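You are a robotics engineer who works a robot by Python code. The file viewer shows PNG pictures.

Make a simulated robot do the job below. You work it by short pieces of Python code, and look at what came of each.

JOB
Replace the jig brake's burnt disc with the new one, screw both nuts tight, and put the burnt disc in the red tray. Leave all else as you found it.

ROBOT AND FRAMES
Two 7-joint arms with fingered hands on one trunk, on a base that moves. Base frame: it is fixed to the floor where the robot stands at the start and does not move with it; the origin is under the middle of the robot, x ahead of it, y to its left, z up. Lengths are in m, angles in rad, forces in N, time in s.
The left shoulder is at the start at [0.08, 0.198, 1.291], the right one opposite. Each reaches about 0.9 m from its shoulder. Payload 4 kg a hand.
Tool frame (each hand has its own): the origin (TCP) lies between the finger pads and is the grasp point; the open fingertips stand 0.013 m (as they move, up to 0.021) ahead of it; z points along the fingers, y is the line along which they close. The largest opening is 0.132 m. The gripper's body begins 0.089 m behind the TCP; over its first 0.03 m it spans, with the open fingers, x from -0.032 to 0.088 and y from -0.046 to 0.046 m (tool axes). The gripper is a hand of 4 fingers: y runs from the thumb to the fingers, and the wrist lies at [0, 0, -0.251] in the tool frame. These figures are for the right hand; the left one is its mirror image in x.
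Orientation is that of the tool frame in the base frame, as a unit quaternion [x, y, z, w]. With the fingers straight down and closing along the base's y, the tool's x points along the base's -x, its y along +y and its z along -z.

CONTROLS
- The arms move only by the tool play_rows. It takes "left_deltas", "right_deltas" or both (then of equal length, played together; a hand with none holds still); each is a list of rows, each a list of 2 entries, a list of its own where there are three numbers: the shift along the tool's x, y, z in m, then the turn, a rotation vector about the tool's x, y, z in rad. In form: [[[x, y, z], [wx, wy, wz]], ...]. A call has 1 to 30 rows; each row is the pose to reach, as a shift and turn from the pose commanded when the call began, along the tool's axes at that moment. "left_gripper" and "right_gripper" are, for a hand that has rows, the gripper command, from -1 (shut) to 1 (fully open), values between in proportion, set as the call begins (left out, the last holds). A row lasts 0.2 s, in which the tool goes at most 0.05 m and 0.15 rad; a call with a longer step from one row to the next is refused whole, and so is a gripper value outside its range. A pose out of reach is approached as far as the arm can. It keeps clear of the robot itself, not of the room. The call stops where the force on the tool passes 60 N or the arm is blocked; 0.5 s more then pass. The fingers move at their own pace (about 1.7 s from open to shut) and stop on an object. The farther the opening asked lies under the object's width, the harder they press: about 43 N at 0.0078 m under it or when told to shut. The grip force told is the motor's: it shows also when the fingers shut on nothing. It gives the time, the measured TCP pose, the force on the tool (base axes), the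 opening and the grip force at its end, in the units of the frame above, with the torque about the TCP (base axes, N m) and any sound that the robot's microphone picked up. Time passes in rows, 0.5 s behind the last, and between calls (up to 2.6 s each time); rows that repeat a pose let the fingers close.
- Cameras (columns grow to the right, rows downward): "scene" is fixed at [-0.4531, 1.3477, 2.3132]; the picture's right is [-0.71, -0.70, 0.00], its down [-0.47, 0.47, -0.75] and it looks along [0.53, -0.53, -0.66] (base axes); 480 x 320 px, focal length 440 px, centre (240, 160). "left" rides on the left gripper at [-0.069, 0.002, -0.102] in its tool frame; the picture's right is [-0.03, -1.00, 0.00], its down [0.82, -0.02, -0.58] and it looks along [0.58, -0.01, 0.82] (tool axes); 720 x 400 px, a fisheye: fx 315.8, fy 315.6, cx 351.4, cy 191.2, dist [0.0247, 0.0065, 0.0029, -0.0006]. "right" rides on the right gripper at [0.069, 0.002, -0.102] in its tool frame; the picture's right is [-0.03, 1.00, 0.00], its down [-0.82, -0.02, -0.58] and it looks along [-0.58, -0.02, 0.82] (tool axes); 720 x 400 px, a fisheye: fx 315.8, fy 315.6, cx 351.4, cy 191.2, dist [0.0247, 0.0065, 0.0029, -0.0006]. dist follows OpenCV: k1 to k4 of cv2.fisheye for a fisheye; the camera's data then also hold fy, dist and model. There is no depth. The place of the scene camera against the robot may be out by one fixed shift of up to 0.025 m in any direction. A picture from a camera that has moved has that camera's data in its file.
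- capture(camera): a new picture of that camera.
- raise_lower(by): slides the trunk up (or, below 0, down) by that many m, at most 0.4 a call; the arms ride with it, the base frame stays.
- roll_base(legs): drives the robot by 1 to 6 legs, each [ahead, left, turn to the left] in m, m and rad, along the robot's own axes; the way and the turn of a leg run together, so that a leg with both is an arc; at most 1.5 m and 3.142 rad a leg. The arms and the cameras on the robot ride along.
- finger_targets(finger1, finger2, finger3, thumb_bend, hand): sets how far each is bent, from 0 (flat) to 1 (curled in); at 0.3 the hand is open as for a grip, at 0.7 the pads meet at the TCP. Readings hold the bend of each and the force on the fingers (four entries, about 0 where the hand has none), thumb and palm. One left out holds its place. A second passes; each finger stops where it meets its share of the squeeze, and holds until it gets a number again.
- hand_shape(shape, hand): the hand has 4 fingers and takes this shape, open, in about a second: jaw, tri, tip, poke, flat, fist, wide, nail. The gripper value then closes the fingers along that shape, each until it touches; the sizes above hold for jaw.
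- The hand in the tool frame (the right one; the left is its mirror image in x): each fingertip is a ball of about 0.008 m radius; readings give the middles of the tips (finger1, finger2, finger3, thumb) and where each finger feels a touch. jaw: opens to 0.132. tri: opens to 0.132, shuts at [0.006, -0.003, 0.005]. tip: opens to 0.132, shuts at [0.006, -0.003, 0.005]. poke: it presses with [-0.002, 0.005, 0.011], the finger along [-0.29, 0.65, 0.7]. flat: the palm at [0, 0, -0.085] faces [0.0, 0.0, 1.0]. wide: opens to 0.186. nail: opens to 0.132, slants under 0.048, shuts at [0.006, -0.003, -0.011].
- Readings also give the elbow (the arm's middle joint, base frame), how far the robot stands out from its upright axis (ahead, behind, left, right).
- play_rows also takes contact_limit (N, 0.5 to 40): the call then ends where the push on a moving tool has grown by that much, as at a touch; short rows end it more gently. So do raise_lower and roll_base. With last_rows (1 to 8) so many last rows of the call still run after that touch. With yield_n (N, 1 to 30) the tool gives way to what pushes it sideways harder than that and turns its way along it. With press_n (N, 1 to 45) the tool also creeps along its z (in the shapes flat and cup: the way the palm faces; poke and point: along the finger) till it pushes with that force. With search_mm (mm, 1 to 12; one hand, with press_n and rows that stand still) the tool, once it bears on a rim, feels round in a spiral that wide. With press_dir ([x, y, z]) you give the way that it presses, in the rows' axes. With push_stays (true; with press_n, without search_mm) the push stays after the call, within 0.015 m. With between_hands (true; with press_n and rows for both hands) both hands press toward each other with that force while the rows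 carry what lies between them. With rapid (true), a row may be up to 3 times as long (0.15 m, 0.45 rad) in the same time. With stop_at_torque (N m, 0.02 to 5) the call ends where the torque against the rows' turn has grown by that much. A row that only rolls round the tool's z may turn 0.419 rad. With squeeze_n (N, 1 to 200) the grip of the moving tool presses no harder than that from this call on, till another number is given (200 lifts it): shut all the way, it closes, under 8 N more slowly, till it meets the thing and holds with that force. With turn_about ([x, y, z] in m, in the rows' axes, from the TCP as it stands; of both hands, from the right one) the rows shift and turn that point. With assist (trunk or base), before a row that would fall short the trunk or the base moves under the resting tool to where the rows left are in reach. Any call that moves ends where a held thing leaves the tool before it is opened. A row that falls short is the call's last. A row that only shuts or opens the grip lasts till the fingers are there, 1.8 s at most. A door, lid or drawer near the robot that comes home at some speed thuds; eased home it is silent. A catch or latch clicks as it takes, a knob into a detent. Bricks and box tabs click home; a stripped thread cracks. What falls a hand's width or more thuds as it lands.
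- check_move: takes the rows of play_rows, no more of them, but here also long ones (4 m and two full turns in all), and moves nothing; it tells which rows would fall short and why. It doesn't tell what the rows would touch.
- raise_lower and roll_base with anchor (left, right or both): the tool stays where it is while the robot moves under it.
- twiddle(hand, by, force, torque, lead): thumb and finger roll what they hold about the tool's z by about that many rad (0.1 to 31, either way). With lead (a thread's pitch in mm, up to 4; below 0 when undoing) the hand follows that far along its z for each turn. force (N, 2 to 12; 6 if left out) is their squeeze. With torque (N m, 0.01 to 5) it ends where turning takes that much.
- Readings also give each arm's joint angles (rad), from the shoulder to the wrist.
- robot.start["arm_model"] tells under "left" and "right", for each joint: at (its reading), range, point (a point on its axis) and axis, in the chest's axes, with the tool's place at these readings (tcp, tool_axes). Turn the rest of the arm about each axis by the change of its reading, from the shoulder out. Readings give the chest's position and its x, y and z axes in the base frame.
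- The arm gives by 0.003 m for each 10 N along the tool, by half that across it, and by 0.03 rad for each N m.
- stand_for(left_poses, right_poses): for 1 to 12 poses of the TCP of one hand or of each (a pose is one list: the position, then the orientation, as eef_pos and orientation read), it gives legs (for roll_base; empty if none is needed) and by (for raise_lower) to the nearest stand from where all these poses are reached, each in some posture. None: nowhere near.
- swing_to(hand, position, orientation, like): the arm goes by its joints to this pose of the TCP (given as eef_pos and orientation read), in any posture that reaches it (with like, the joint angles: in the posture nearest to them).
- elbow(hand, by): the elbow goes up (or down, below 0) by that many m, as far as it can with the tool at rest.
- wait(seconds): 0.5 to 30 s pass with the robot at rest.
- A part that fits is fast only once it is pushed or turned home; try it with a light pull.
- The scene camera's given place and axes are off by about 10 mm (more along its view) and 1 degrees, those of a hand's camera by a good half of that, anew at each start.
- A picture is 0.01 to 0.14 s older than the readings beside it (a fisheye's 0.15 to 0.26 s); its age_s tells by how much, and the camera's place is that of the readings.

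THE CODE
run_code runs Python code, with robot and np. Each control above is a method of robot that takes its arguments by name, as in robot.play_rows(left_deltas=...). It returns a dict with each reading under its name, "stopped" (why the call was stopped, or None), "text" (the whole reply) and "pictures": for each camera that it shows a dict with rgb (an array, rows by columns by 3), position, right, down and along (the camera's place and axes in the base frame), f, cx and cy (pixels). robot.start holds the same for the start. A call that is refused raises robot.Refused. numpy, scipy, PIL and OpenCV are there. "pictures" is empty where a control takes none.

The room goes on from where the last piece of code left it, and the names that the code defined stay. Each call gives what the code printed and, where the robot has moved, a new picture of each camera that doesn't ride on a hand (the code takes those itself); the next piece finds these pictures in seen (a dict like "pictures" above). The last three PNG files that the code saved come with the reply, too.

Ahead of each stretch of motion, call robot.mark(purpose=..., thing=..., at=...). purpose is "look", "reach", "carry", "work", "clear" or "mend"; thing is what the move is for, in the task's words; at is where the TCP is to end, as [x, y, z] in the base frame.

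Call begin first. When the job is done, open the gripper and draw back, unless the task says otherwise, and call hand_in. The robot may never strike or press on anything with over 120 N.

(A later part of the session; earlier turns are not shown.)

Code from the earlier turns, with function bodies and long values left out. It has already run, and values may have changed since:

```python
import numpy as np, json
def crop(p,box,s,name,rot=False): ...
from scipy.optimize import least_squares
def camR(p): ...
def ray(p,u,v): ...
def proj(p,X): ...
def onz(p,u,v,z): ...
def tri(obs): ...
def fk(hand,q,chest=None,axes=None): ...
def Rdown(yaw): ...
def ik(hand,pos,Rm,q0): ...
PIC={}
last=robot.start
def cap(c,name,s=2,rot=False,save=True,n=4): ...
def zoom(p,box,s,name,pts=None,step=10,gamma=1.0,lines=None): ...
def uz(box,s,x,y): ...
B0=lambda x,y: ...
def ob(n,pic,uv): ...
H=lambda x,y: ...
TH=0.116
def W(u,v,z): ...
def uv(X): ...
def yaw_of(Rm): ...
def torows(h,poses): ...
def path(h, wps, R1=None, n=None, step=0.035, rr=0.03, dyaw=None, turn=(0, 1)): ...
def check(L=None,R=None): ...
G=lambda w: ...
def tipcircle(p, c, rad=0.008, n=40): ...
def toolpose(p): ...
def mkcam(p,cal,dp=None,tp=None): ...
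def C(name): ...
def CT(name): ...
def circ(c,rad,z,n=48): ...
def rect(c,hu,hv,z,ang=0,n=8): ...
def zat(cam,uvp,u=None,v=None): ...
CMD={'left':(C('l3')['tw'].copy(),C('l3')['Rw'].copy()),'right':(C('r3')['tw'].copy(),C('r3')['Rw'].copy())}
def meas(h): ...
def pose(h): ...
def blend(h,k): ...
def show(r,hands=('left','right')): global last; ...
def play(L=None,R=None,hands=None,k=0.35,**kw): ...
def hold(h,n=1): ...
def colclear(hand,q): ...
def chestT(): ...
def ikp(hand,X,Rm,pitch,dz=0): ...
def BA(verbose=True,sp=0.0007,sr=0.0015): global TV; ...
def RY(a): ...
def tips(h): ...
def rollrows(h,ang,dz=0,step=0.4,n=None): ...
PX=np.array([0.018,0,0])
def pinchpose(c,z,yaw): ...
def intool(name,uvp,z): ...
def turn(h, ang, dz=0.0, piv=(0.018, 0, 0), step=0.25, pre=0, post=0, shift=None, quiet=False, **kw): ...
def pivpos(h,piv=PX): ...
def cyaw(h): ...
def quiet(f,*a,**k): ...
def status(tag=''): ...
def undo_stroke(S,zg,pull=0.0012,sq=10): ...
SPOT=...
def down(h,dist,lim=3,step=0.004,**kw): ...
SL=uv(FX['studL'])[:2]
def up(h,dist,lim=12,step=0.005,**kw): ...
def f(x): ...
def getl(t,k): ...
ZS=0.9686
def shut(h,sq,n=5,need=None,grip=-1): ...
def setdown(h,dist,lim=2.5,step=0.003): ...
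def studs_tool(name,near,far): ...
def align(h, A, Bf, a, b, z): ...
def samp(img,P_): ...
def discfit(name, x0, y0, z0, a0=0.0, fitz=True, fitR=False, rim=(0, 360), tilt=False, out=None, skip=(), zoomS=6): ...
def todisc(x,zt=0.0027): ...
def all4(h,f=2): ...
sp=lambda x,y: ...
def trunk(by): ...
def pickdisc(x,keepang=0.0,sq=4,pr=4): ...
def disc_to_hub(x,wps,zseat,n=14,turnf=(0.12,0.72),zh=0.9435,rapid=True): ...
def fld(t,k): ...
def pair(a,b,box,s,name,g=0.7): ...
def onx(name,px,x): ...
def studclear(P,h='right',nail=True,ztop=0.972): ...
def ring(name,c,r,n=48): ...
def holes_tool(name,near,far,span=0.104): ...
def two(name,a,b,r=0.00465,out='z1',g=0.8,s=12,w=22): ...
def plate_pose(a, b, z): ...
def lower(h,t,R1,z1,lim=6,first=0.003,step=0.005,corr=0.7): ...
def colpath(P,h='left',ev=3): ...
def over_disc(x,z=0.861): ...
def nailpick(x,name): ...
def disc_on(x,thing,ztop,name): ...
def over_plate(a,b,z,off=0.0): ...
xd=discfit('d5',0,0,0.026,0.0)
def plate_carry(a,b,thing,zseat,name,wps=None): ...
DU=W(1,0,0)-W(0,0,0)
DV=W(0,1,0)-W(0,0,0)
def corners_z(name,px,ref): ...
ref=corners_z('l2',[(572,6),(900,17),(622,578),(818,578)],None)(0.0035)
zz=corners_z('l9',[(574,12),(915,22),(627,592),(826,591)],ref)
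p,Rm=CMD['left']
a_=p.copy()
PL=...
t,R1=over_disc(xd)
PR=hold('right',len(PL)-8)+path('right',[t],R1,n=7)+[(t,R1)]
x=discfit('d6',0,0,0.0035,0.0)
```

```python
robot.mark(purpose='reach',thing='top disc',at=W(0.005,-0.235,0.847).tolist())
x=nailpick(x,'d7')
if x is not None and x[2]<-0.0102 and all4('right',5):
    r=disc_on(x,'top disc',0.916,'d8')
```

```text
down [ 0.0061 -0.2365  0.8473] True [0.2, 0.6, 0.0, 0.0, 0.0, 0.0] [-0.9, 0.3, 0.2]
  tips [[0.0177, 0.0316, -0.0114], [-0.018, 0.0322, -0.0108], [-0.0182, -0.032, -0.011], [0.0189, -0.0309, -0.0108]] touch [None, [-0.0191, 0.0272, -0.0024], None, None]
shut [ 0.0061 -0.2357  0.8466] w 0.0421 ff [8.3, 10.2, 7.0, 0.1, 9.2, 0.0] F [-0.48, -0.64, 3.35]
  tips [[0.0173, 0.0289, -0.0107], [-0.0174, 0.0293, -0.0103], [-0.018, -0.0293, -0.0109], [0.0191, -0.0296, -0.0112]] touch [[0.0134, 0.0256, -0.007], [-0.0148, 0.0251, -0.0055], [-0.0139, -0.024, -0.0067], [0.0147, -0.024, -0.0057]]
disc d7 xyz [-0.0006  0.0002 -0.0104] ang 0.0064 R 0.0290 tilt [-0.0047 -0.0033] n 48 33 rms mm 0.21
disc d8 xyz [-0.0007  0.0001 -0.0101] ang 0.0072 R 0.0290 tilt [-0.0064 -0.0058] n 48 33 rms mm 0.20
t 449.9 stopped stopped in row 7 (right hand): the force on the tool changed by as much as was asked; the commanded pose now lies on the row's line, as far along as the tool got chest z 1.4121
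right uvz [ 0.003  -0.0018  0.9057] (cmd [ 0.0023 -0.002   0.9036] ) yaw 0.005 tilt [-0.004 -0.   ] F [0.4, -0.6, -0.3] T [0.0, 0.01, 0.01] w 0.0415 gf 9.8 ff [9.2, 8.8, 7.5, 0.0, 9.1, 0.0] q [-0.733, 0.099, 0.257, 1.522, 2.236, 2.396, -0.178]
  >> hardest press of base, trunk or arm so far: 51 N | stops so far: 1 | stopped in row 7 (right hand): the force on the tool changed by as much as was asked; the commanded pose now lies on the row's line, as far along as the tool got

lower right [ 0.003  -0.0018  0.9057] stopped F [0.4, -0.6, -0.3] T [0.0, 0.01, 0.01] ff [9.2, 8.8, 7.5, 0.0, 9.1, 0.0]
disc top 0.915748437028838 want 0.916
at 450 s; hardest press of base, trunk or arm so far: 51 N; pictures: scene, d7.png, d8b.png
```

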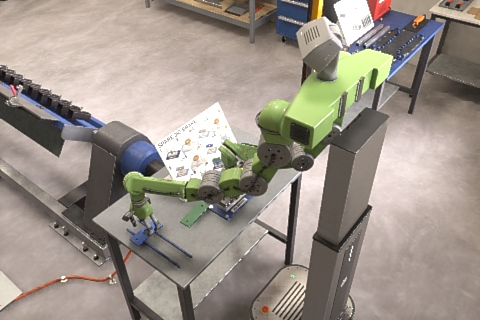

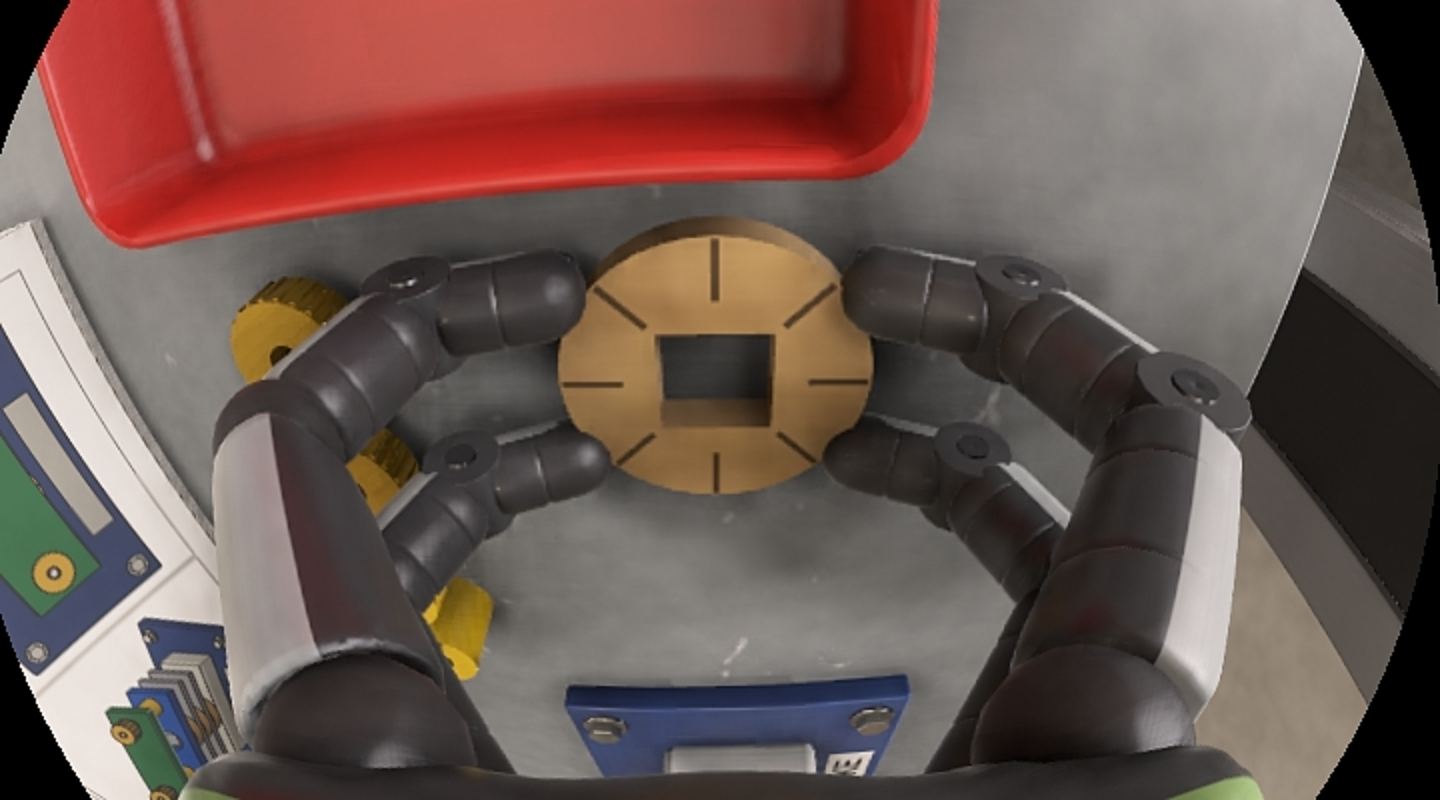

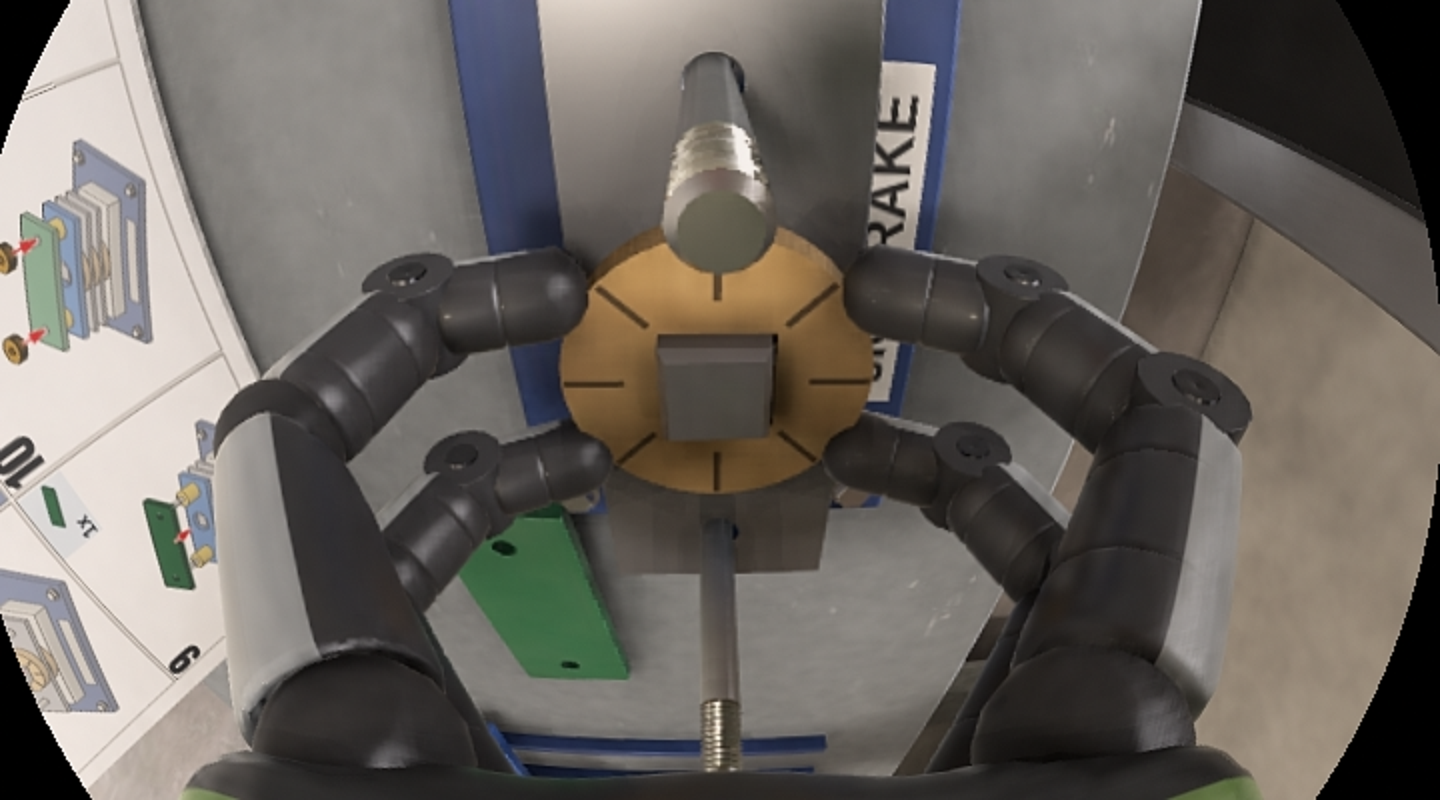

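```python
a,b=holes_tool('l10',H(734.5,89),H(721,461)); print(a,b); two('l10',a,b)
tl,Rl=over_plate(a,b,0.867); Rl=RY((yaw_of(Rl)-TH-np.pi/2+np.pi)%(2*np.pi)-np.pi)
print(SPOT)
p,Rm=CMD['right']; a_=p.copy(); a_[2]=0.94
hov,Rh=pinchpose((0.088,-0.151),0.915,0.0); print(uv(hov))
PR=hold('right',2)+path('right',[a_,W(0.004,-0.112,0.94),hov],Rh,step=0.03,rr=[0.02,0.025])
PL=hold('left',len(PR)-8)+path('left',[tl],Rl,n=7)+[(tl,Rl)]
print(len(PR),studclear(PR))
```

```text
[-0.0502 -0.001   0.0342] [ 0.0538 -0.0009  0.0342]
plate top z 0.8669 target [0.1649 0.3656 0.867 ] turn 0.000719129923266461
{'nutR': array([ 0.088, -0.248]), 'nutL': array([ 0.088, -0.213]), 'sp1': array([ 0.088, -0.18 ]), 'sp2': array([ 0.088, -0.151]), 'd1': array([ 0.005, -0.235]), 'd2': array([ 0.005, -0.162])}
[ 0.088 -0.133  0.915]
12 [0.031 0.031 0.032 0.03  0.017 0.02  0.019 0.031 0.034 0.035 0.042 0.046]
at 450 s; hardest press of base, trunk or arm so far: 51 N; pictures: z1.png
```

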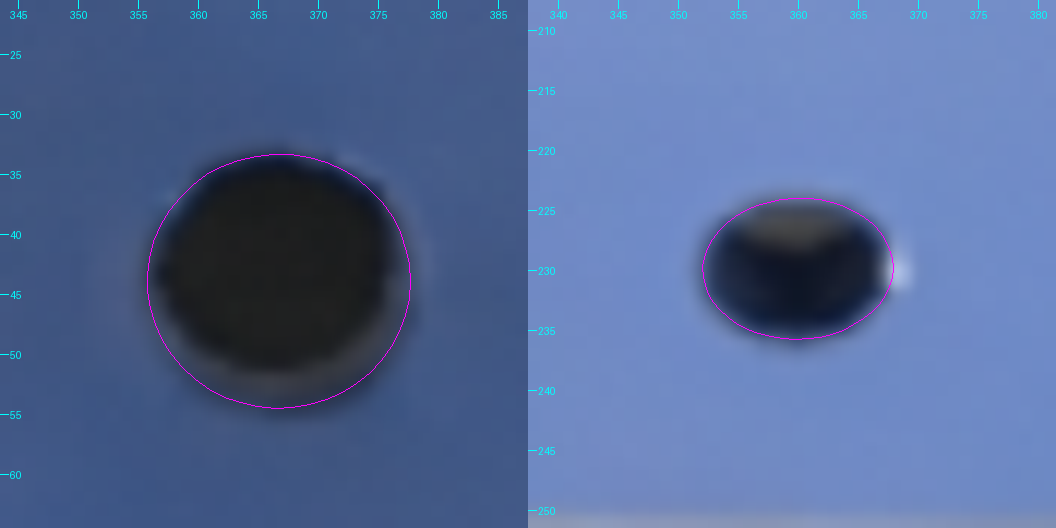

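```python
tl=tl+0.0012*DV; tl[2]=0.8678
PL=hold('left',len(PR)-8)+path('left',[tl],Rl,n=7)+[(tl,Rl)]
robot.mark(purpose='reach',thing='blue plate',at=tl.tolist())
r=play(L=PL,R=PR,right_gripper=G(0.051))
print(shut('left',15,grip=G(0.045))); tips('left')
cap('left','l11',n=6); cap('right','p1')
```

```text
t 453.3 stopped None chest z 1.4121
left uvz [0.1642 0.3672 0.868 ] (cmd [0.1649 0.3668 0.8678] ) yaw 0.007 tilt [ 0.001 -0.001] F [0.3, -0.4, 0.0] T [0.0, 0.01, -0.03] w 0.0718 gf 0.0 ff [0.0, 0.4, 0.2, 0.1, 0.0, 0.0] q [0.489, 0.461, 0.408, 0.621, 2.583, 1.794, -1.042]
right uvz [ 0.0888 -0.1345  0.9145] (cmd [ 0.088 -0.133  0.915] ) yaw -0.003 tilt [ 0.001 -0.002] F [0.2, 0.0, 0.2] T [0.0, -0.02, -0.02] w 0.0508 gf 0.1 ff [0.1, 0.0, 0.1, 0.1, 0.0, 0.1] q [-0.353, 0.077, 0.339, 1.473, 2.22, 2.414, -0.565]
  >> hardest press of base, trunk or arm so far: 51 N | stops so far: 1
shut left w 0.0494 gf 15.1 ff [12.7, 13.2, 12.7, 0.0, 13.4, 0.0] F [0.27, 0.52, -0.09]
True
  tips [[-0.0183, 0.0321, 0.0051], [0.0186, 0.0313, 0.0045], [0.0172, -0.0319, 0.0051], [-0.019, -0.0315, 0.0047]] touch [[-0.018, 0.0264, 0.0049], [0.0187, 0.027, 0.0054], [0.0193, -0.0266, 0.0049], [-0.0182, -0.0265, 0.0055]]
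at 455 s; hardest press of base, trunk or arm so far: 51 N; pictures: scene, l11.png, p1.png
```

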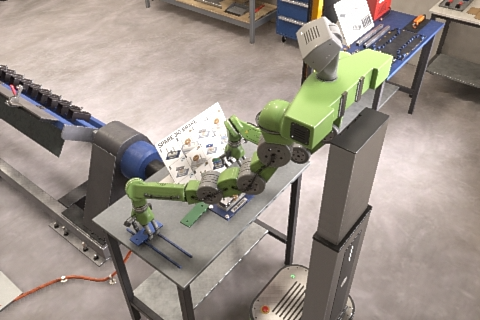

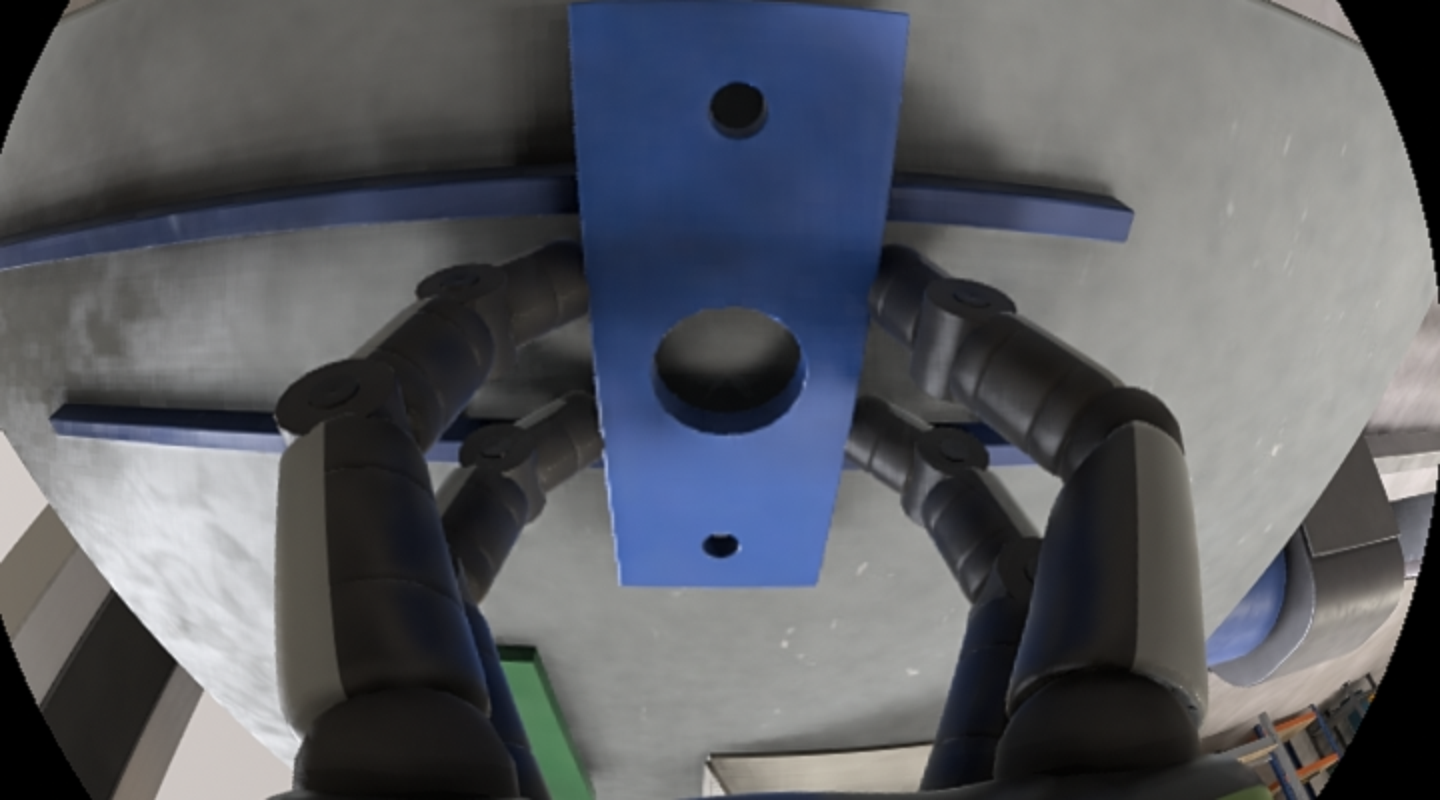

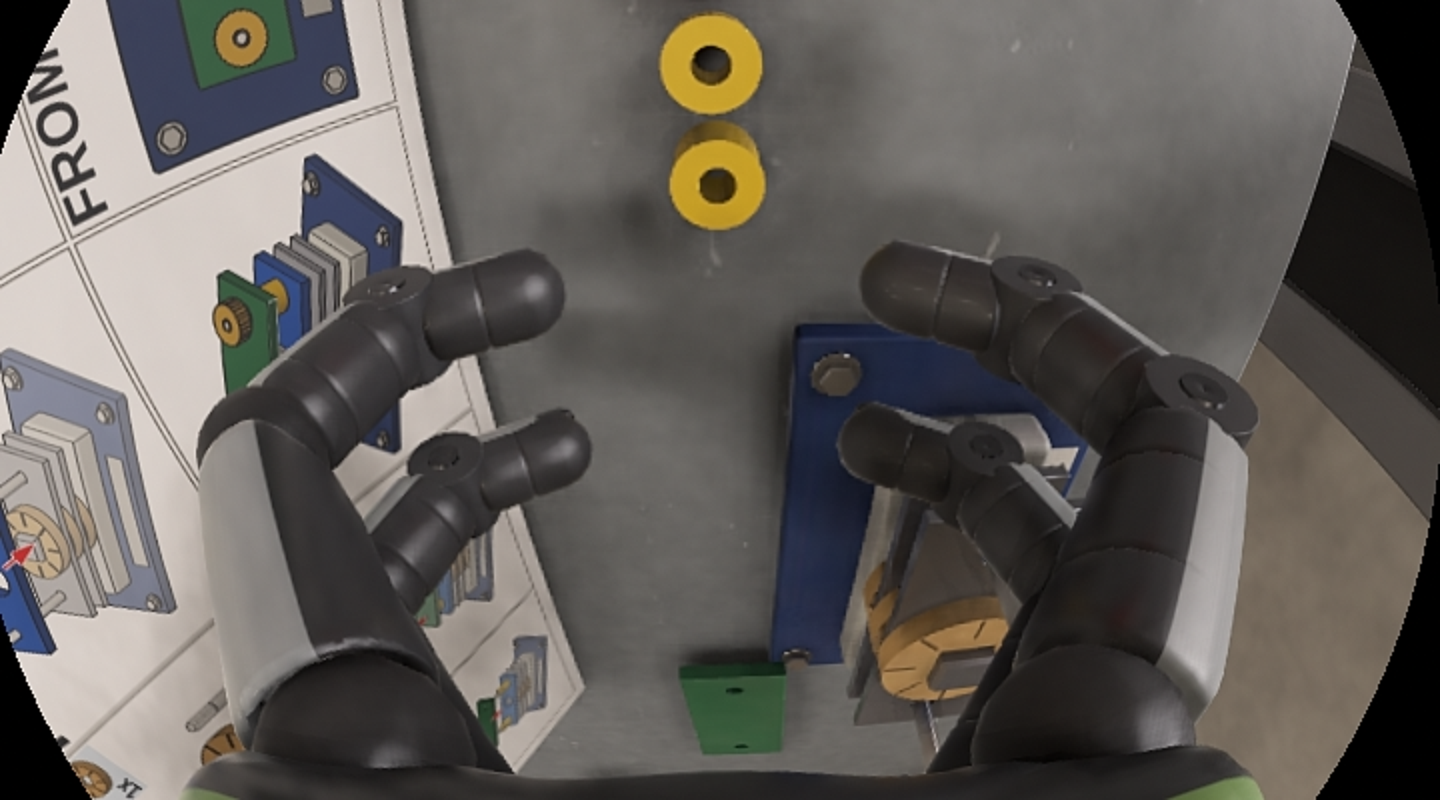

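```python
a,b=holes_tool('l11',H(738.5,111),H(721,546)); print(a,b); two('l11',a,b,out='z2')
def plate_carry(a,b,thing,zseat,name,wps=None,th=0.005):
    t,R1=plate_pose(a,b,0.9775+th+a[2]); t=t-0.0004*DU+0.0002*DV; robot.mark(purpose='carry',thing=thing,at=np.r_[t[:2],zseat].tolist())
    p,Rm=CMD['left']; a_=p.copy(); a_[2]=0.925; b_=t.copy(); b_[2]=1.0
    w=(wps or [a_,W(0.078,0.22,0.99),W(0.05,0.12,1.002)])
    P=path('left',w+[b_,t],R1,step=0.026,rr=[0.035]+[0.05]*(len(w)-1)+[0.008],turn=(0.15,0.8))
    print(len(P),colpath(P))
    assert len(P)<=29
    r=quiet(play,L=P+[P[-1]])
    cap('left',name,n=6); print('at',uv(meas('left')[0]),'want',uv(t),'stud px',proj(C(name),W(*SL,ZS)),last['left_finger forces'])
    two(name,a,b)
    return t,R1
t,R1=plate_carry(a,b,'blue plate',0.925,'l12',th=0.009)
```

```text
[-0.0515 -0.      0.0005] [ 0.0525 -0.0001  0.0005]
plate pose [ 0.0026 -0.0012  0.987 ] yaw 0.0013 holes at [0.0025 0.0503] [ 0.0028 -0.0537]
24 [0.2, 0.181, 0.129, 0.062, 0.034, 0.061, 0.088, 0.102]
at [ 0.0025 -0.0021  0.9854] want [ 0.0022 -0.001   0.987 ] stud px [[367.558  44.959]] [12.6, 12.7, 12.4, 0.0, 13.2, 0.1]
at 461 s; hardest press of base, trunk or arm so far: 51 N; pictures: scene, z2.png, l12.png, z1.png
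```

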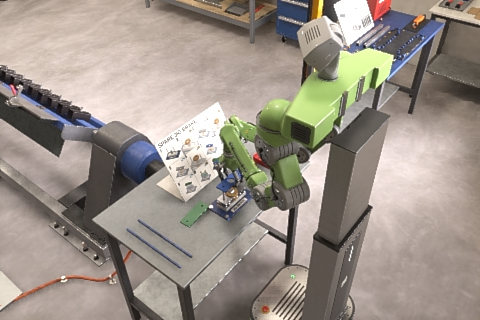

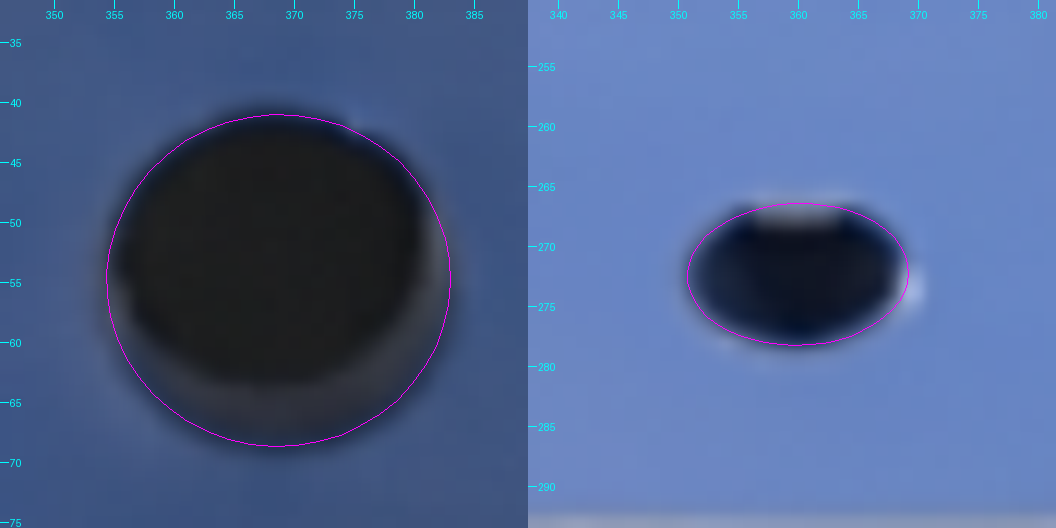

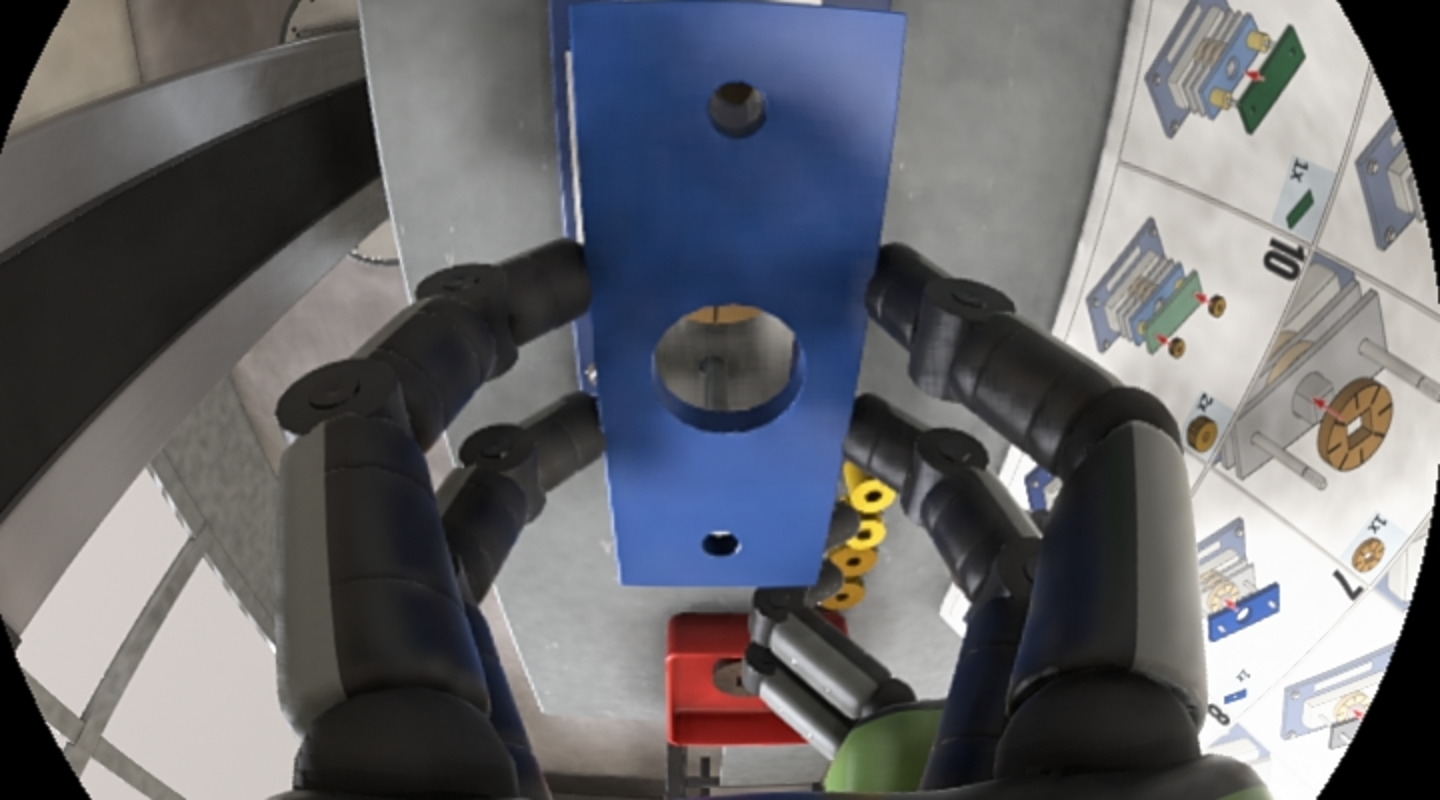

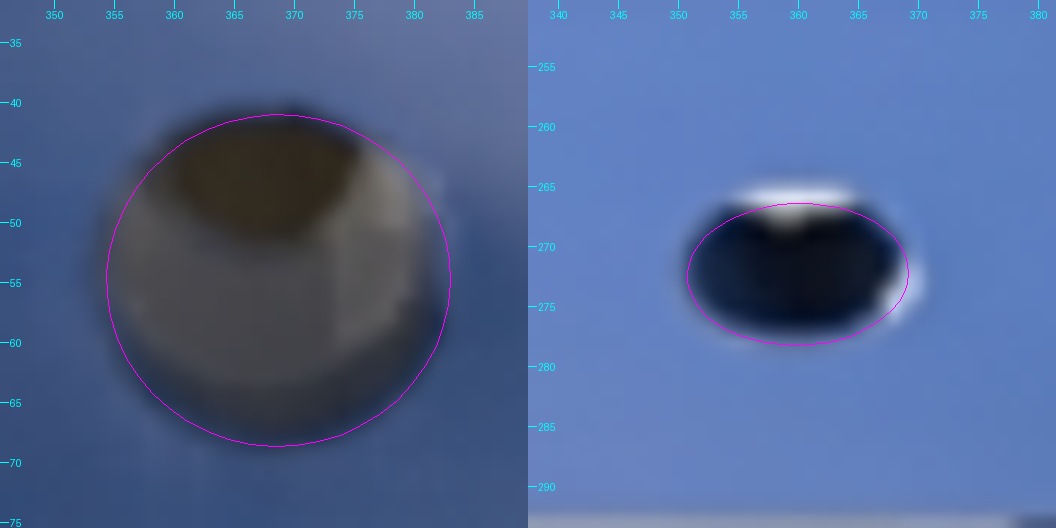

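```python
r=lower('left',t+0.0002*DV,R1,0.9238,lim=5,corr=0.9)
cap('left','l13')
```

```text
t 464.1 stopped stopped in row 13 (left hand): the force on the tool changed by as much as was asked; the commanded pose now lies on the row's line, as far along as the tool got chest z 1.4132
left uvz [ 0.0029 -0.0004  0.9252] (cmd [ 0.002  -0.0005  0.9238] ) yaw -0.001 tilt [-0.001  0.001] F [0.5, 0.1, -4.1] T [0.01, 0.02, -0.02] w 0.0488 gf 14.8 ff [13.0, 12.8, 12.6, 0.0, 13.5, 0.1] q [-0.372, -0.475, 0.894, 1.436, 2.26, 2.356, -0.51]
  >> hardest press of base, trunk or arm so far: 51 N | stops so far: 1 | stopped in row 13 (left hand): the force on the tool changed by as much as was asked; the commanded pose now lies on the row's line, as far along as the tool got

lower left [ 0.0029 -0.0004  0.9252] stopped F [0.5, 0.1, -4.1] T [0.01, 0.02, -0.02] ff [13.0, 12.8, 12.6, 0.0, 13.5, 0.1]
at 464 s; hardest press of base, trunk or arm so far: 51 N; pictures: scene, l13.png
```

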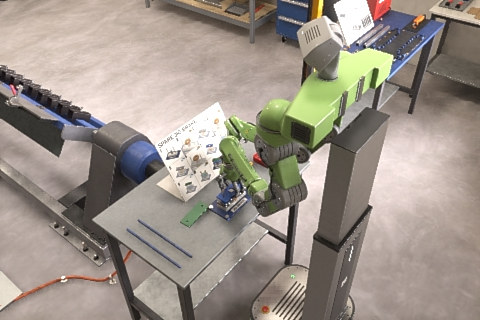

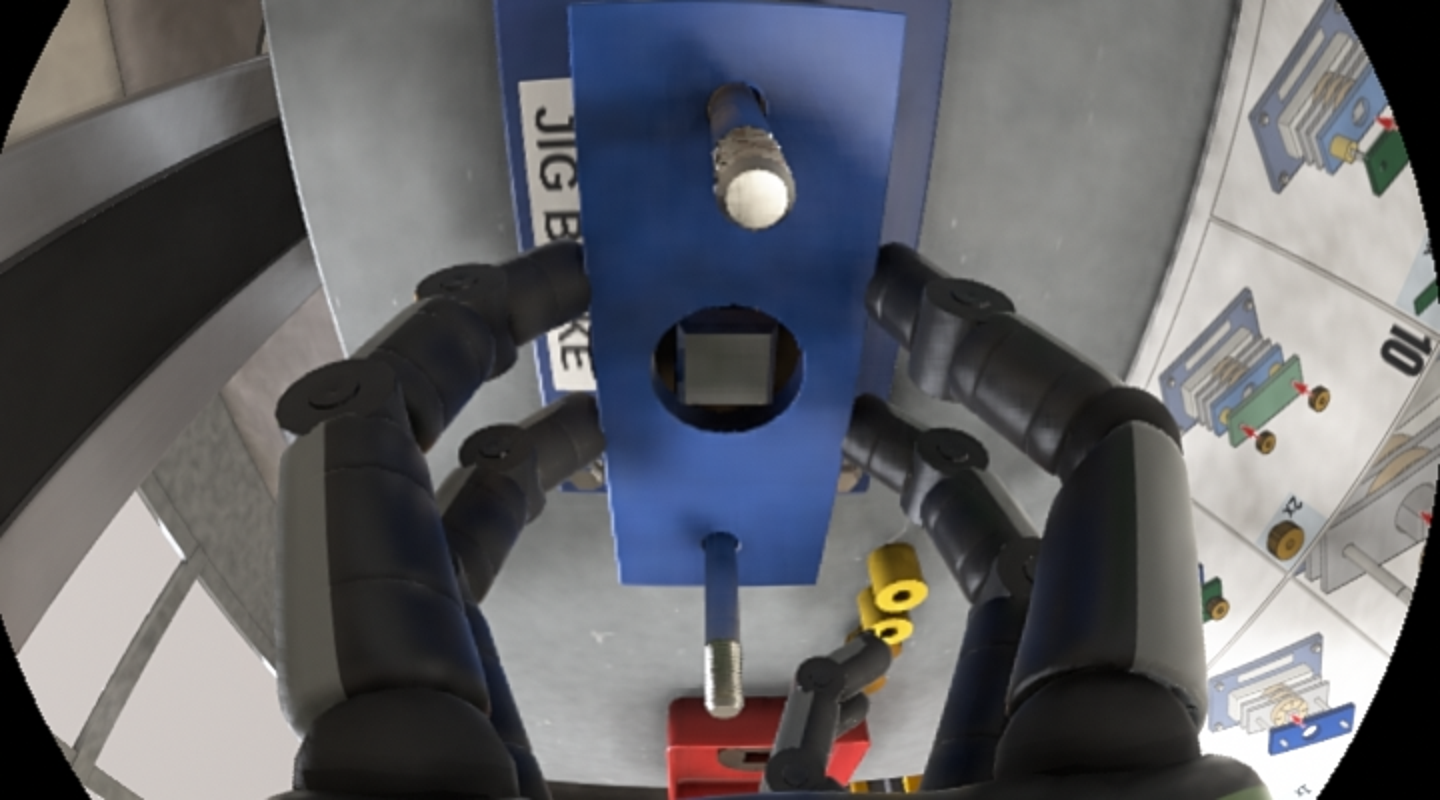

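```python
robot.mark(purpose='clear',thing='blue plate',at=W(0.08,0.245,0.945).tolist())
p,Rm=CMD['left']; a_=p.copy(); a_[2]=0.962
PL=hold('left',2)+path('left',[a_,W(0.006,0.088,0.965),W(0.075,0.16,0.96),W(0.08,0.245,0.945)],RY(0.04),step=0.032,rr=[0.02,0.025,0.04])
print(len(PL),colpath(PL,ev=2)); print(studclear(PL,nail=False))
r=play(L=PL,left_gripper=G(0.072))
robot.mark(purpose='reach',thing='spacer',at=pinchpose((0.088,-0.151),0.8655,0)[0].tolist())
r=robot.hand_shape(shape='tip',hand='right'); show(r,['right'])
cap('right','p2',n=6); cap('left','l14',n=6)
```

```text
15 [0.102, 0.102, 0.097, 0.077, 0.057, 0.053, 0.07, 0.08]
[0.031 0.031 0.031 0.031 0.02  0.018 0.014 0.022 0.038 0.061 0.087 0.114 0.138 0.152 0.157]
t 468.7 stopped None chest z 1.413
left uvz [0.0786 0.2452 0.9454] (cmd [0.08  0.245 0.945] ) yaw 0.042 tilt [-0.    -0.003] F [-0.2, -0.1, -1.0] T [0.03, 0.02, 0.0] w 0.0712 gf 0.1 ff [0.0, 0.0, 0.0, 0.0, 0.0, 0.1] q [0.323, -0.244, 0.976, 1.11, 2.283, 2.33, -1.141]
  >> hardest press of base, trunk or arm so far: 51 N | stops so far: 1
t 469.6 stopped None chest z 1.413
right uvz [ 0.0886 -0.1342  0.9149] (cmd [ 0.0883 -0.1335  0.9148] ) yaw -0.003 tilt [ 0.004 -0.002] F [0.5, 1.4, -0.1] T [0.03, 0.01, -0.02] w 0.1277 gf 0.1 ff [0.1, 0.0, 0.0, 0.1, 0.0, 0.0] q [-0.353, 0.079, 0.332, 1.475, 2.227, 2.403, -0.555]
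  >> hardest press of base, trunk or arm so far: 51 N | stops so far: 1
at 470 s; hardest press of base, trunk or arm so far: 51 N; pictures: scene, p2.png, l14.png
```

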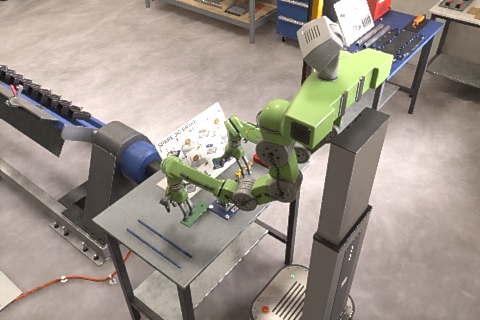

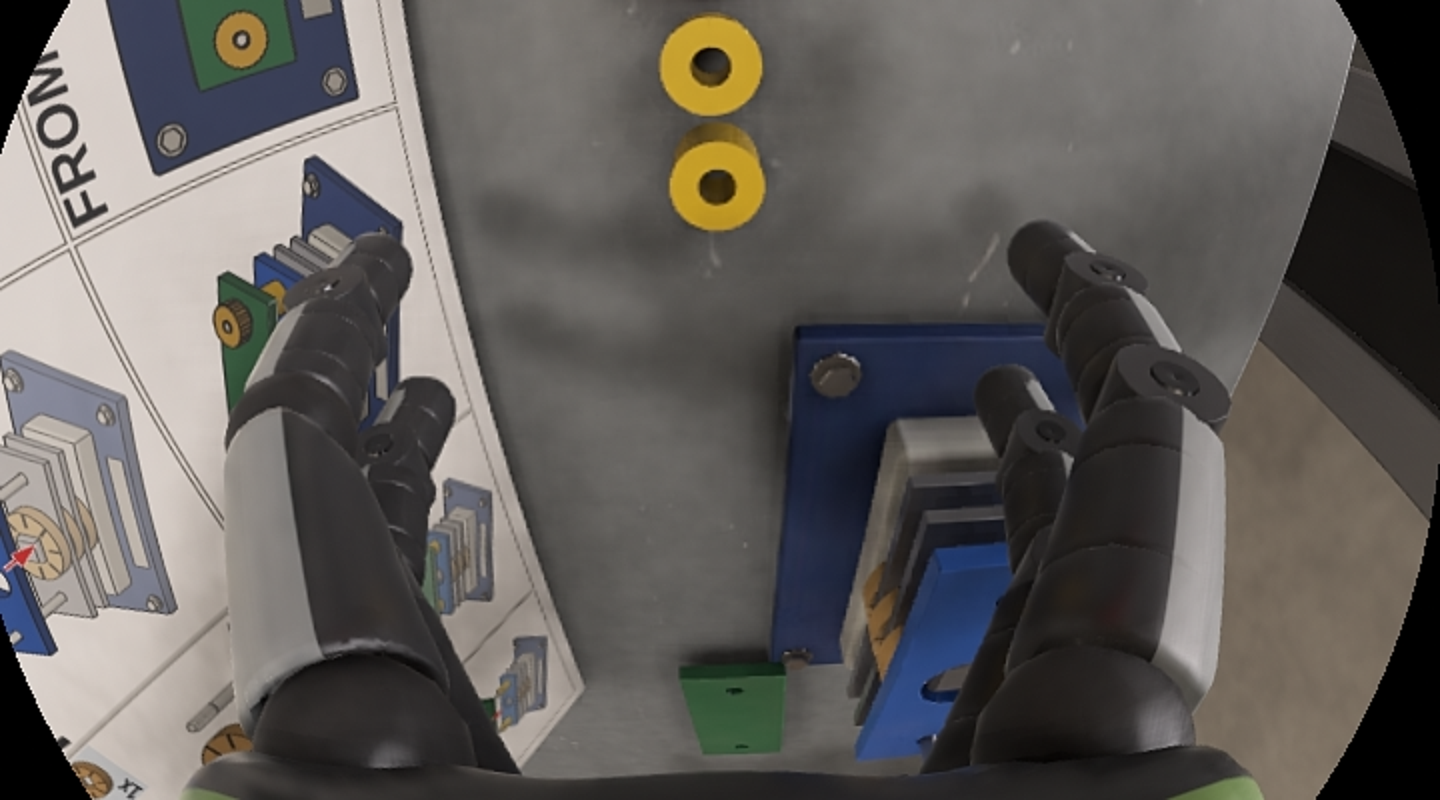

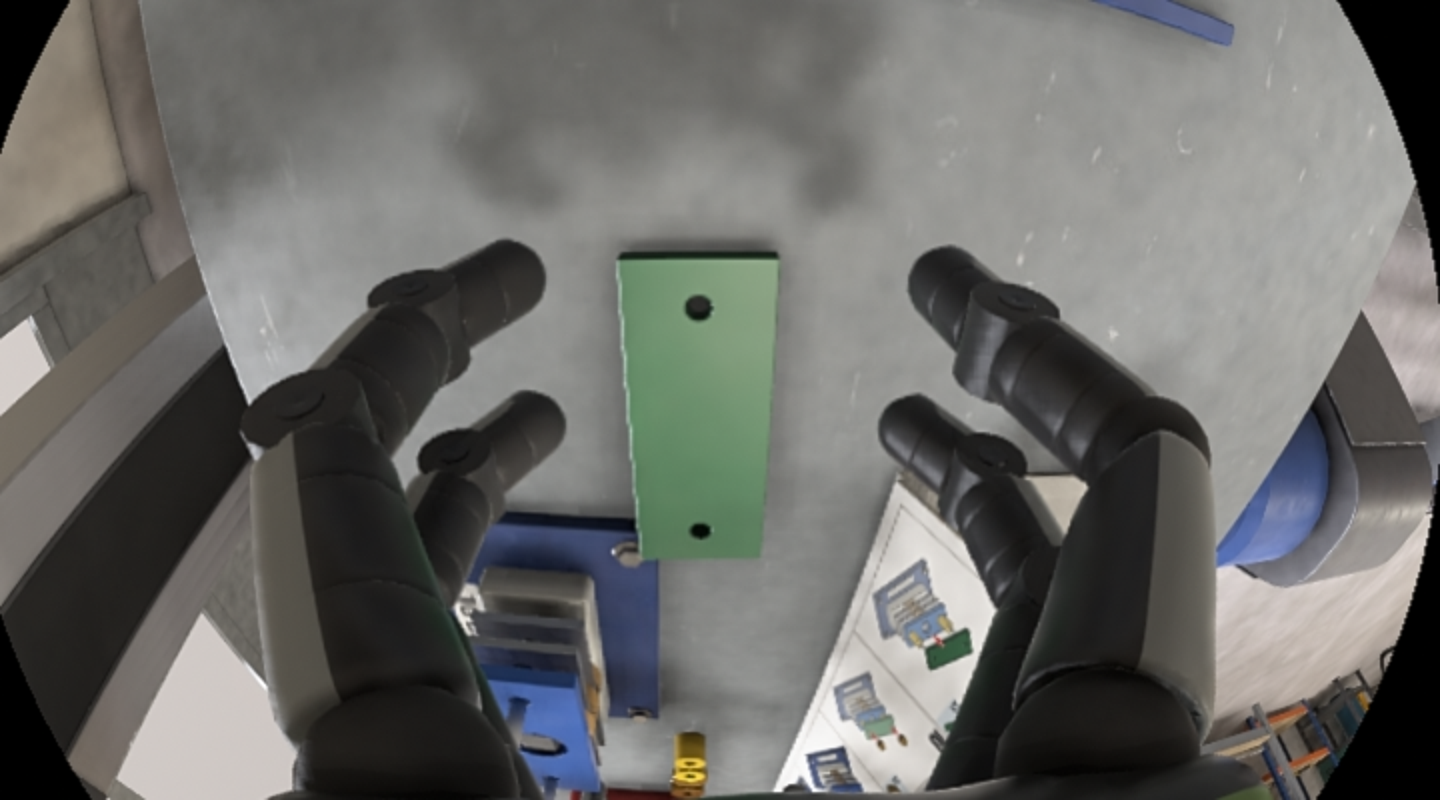

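```python
def ringfit(name,px,z,r0=0.00465,R0=None,wd=0.0018,out=None,fitz=False):
    # centre (tool frame) of a dark bore in a bright top face at tool height z
    cam=CT(name); g=PIC[name]['rgb'].mean(2); c=intool(name,px,z); r=r0
    for it in range(3):
        pts=[]
        for an in np.radians(np.arange(0,360,8.)):
            s=np.linspace(-wd,wd,41); q=proj(cam,c+np.outer(r+s,[np.cos(an),np.sin(an),0])); v=samp(g,q)
            d=np.convolve(np.gradient(v),np.ones(5)/5,'same'); i=3+np.argmax(d[3:-3])
            if v[-6:].mean()-v[:6].mean()<8: continue
            lo,hi=max(i-5,0),min(i+6,41); w=np.clip(d[lo:hi],0,None)**2; i=(w*np.arange(lo,hi)).sum()/w.sum()
            pts.append([np.interp(i,range(41),q[:,0]),np.interp(i,range(41),q[:,1])])
        X=np.array([intool(name,p_,z)[:2] for p_ in pts])
        s=least_squares(lambda v:(np.linalg.norm(X-v[:2],axis=1)-v[2])*1000,np.r_[c[:2],r],loss='soft_l1',f_scale=0.1,x_scale=0.001)
        c=np.r_[s.x[:2],z]; r=s.x[2]
    print('ring',name,c,'r %.4f n %d rms %.2f'%(r,len(pts),np.sqrt(np.mean(s.fun**2))))
    if out:
        q=proj(cam,c)[0]; ls=[ring(name,c,r)]+([ring(name,c,R0)] if R0 else [])
        zoom(name,(int(q[0]-60),int(max(q[1]-55,0)),int(q[0]+60),int(q[1]+55)),7,out,pts=pts,lines=ls,gamma=0.8)
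    return c
p,Rm=meas('right'); ZSP=0.8695
c2=ringfit('p2',H(717,187),p[2]-ZSP,R0=0.012,out='z1'); c1=ringfit('p2',H(711,65),p[2]-ZSP)
SP2=uv(p+Rm@c2); SP1=uv(p+Rm@c1); print(SP2,SP1,PX)
t,R1=pinchpose(SP2[:2],0.8668,0.0)
P=hold('right',1)+path('right',[t+[0,0,0.02],t],R1,n=8)+[(t,R1)]
r=play(R=P,right_gripper=G(0.038))
if not r['stopped']:
    print(shut('right',10,n=6)); status('sp2'); cap('right','p3',n=5)
    c=ringfit('p3',proj(CT('p3'),[0.018,0,-0.003])[0],meas('right')[0][2]-ZSP,R0=0.012,out='z2')
```

```text
ring p2 [0.0178 0.0018 0.0454] r 0.0046 n 45 rms 0.11
ring p2 [0.0474 0.0008 0.0454] r 0.0046 n 45 rms 0.07
[ 0.0869 -0.152   0.8695] [ 0.0878 -0.1817  0.8696] [0.018 0.    0.   ]
t 473.3 stopped None chest z 1.413
right uvz [ 0.0881 -0.1346  0.867 ] (cmd [ 0.0869 -0.134   0.8668] ) yaw -0.003 tilt [ 0.004 -0.002] F [-0.6, 0.5, -0.8] T [0.01, 0.02, -0.02] w 0.0384 gf 0.1 ff [0.0, 0.1, 0.1, 0.0, 0.1, 0.1] q [-0.354, 0.11, 0.218, 1.422, 2.379, 2.175, -0.403]
  >> hardest press of base, trunk or arm so far: 51 N | stops so far: 1
shut right w 0.0124 gf 9.9 ff [8.1, 0.1, 0.1, 0.0, 8.1, 0.0] F [-0.04, 0.19, -0.11]
True
sp2 t 476.2 piv [ 0.088  -0.1526  0.8673] cmd z 0.8669 F [-0.   0.2 -0.1] Tz -0.03 ff 8.1 8.1 tips y 0.0156 -0.0157 z 0.0055 0.0043 j7 -0.403
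ring p3 [ 0.0173  0.0003 -0.0022] r 0.0047 n 45 rms 0.06
at 476 s; hardest press of base, trunk or arm so far: 51 N; pictures: scene, z1.png, p3.png, z2.png
```

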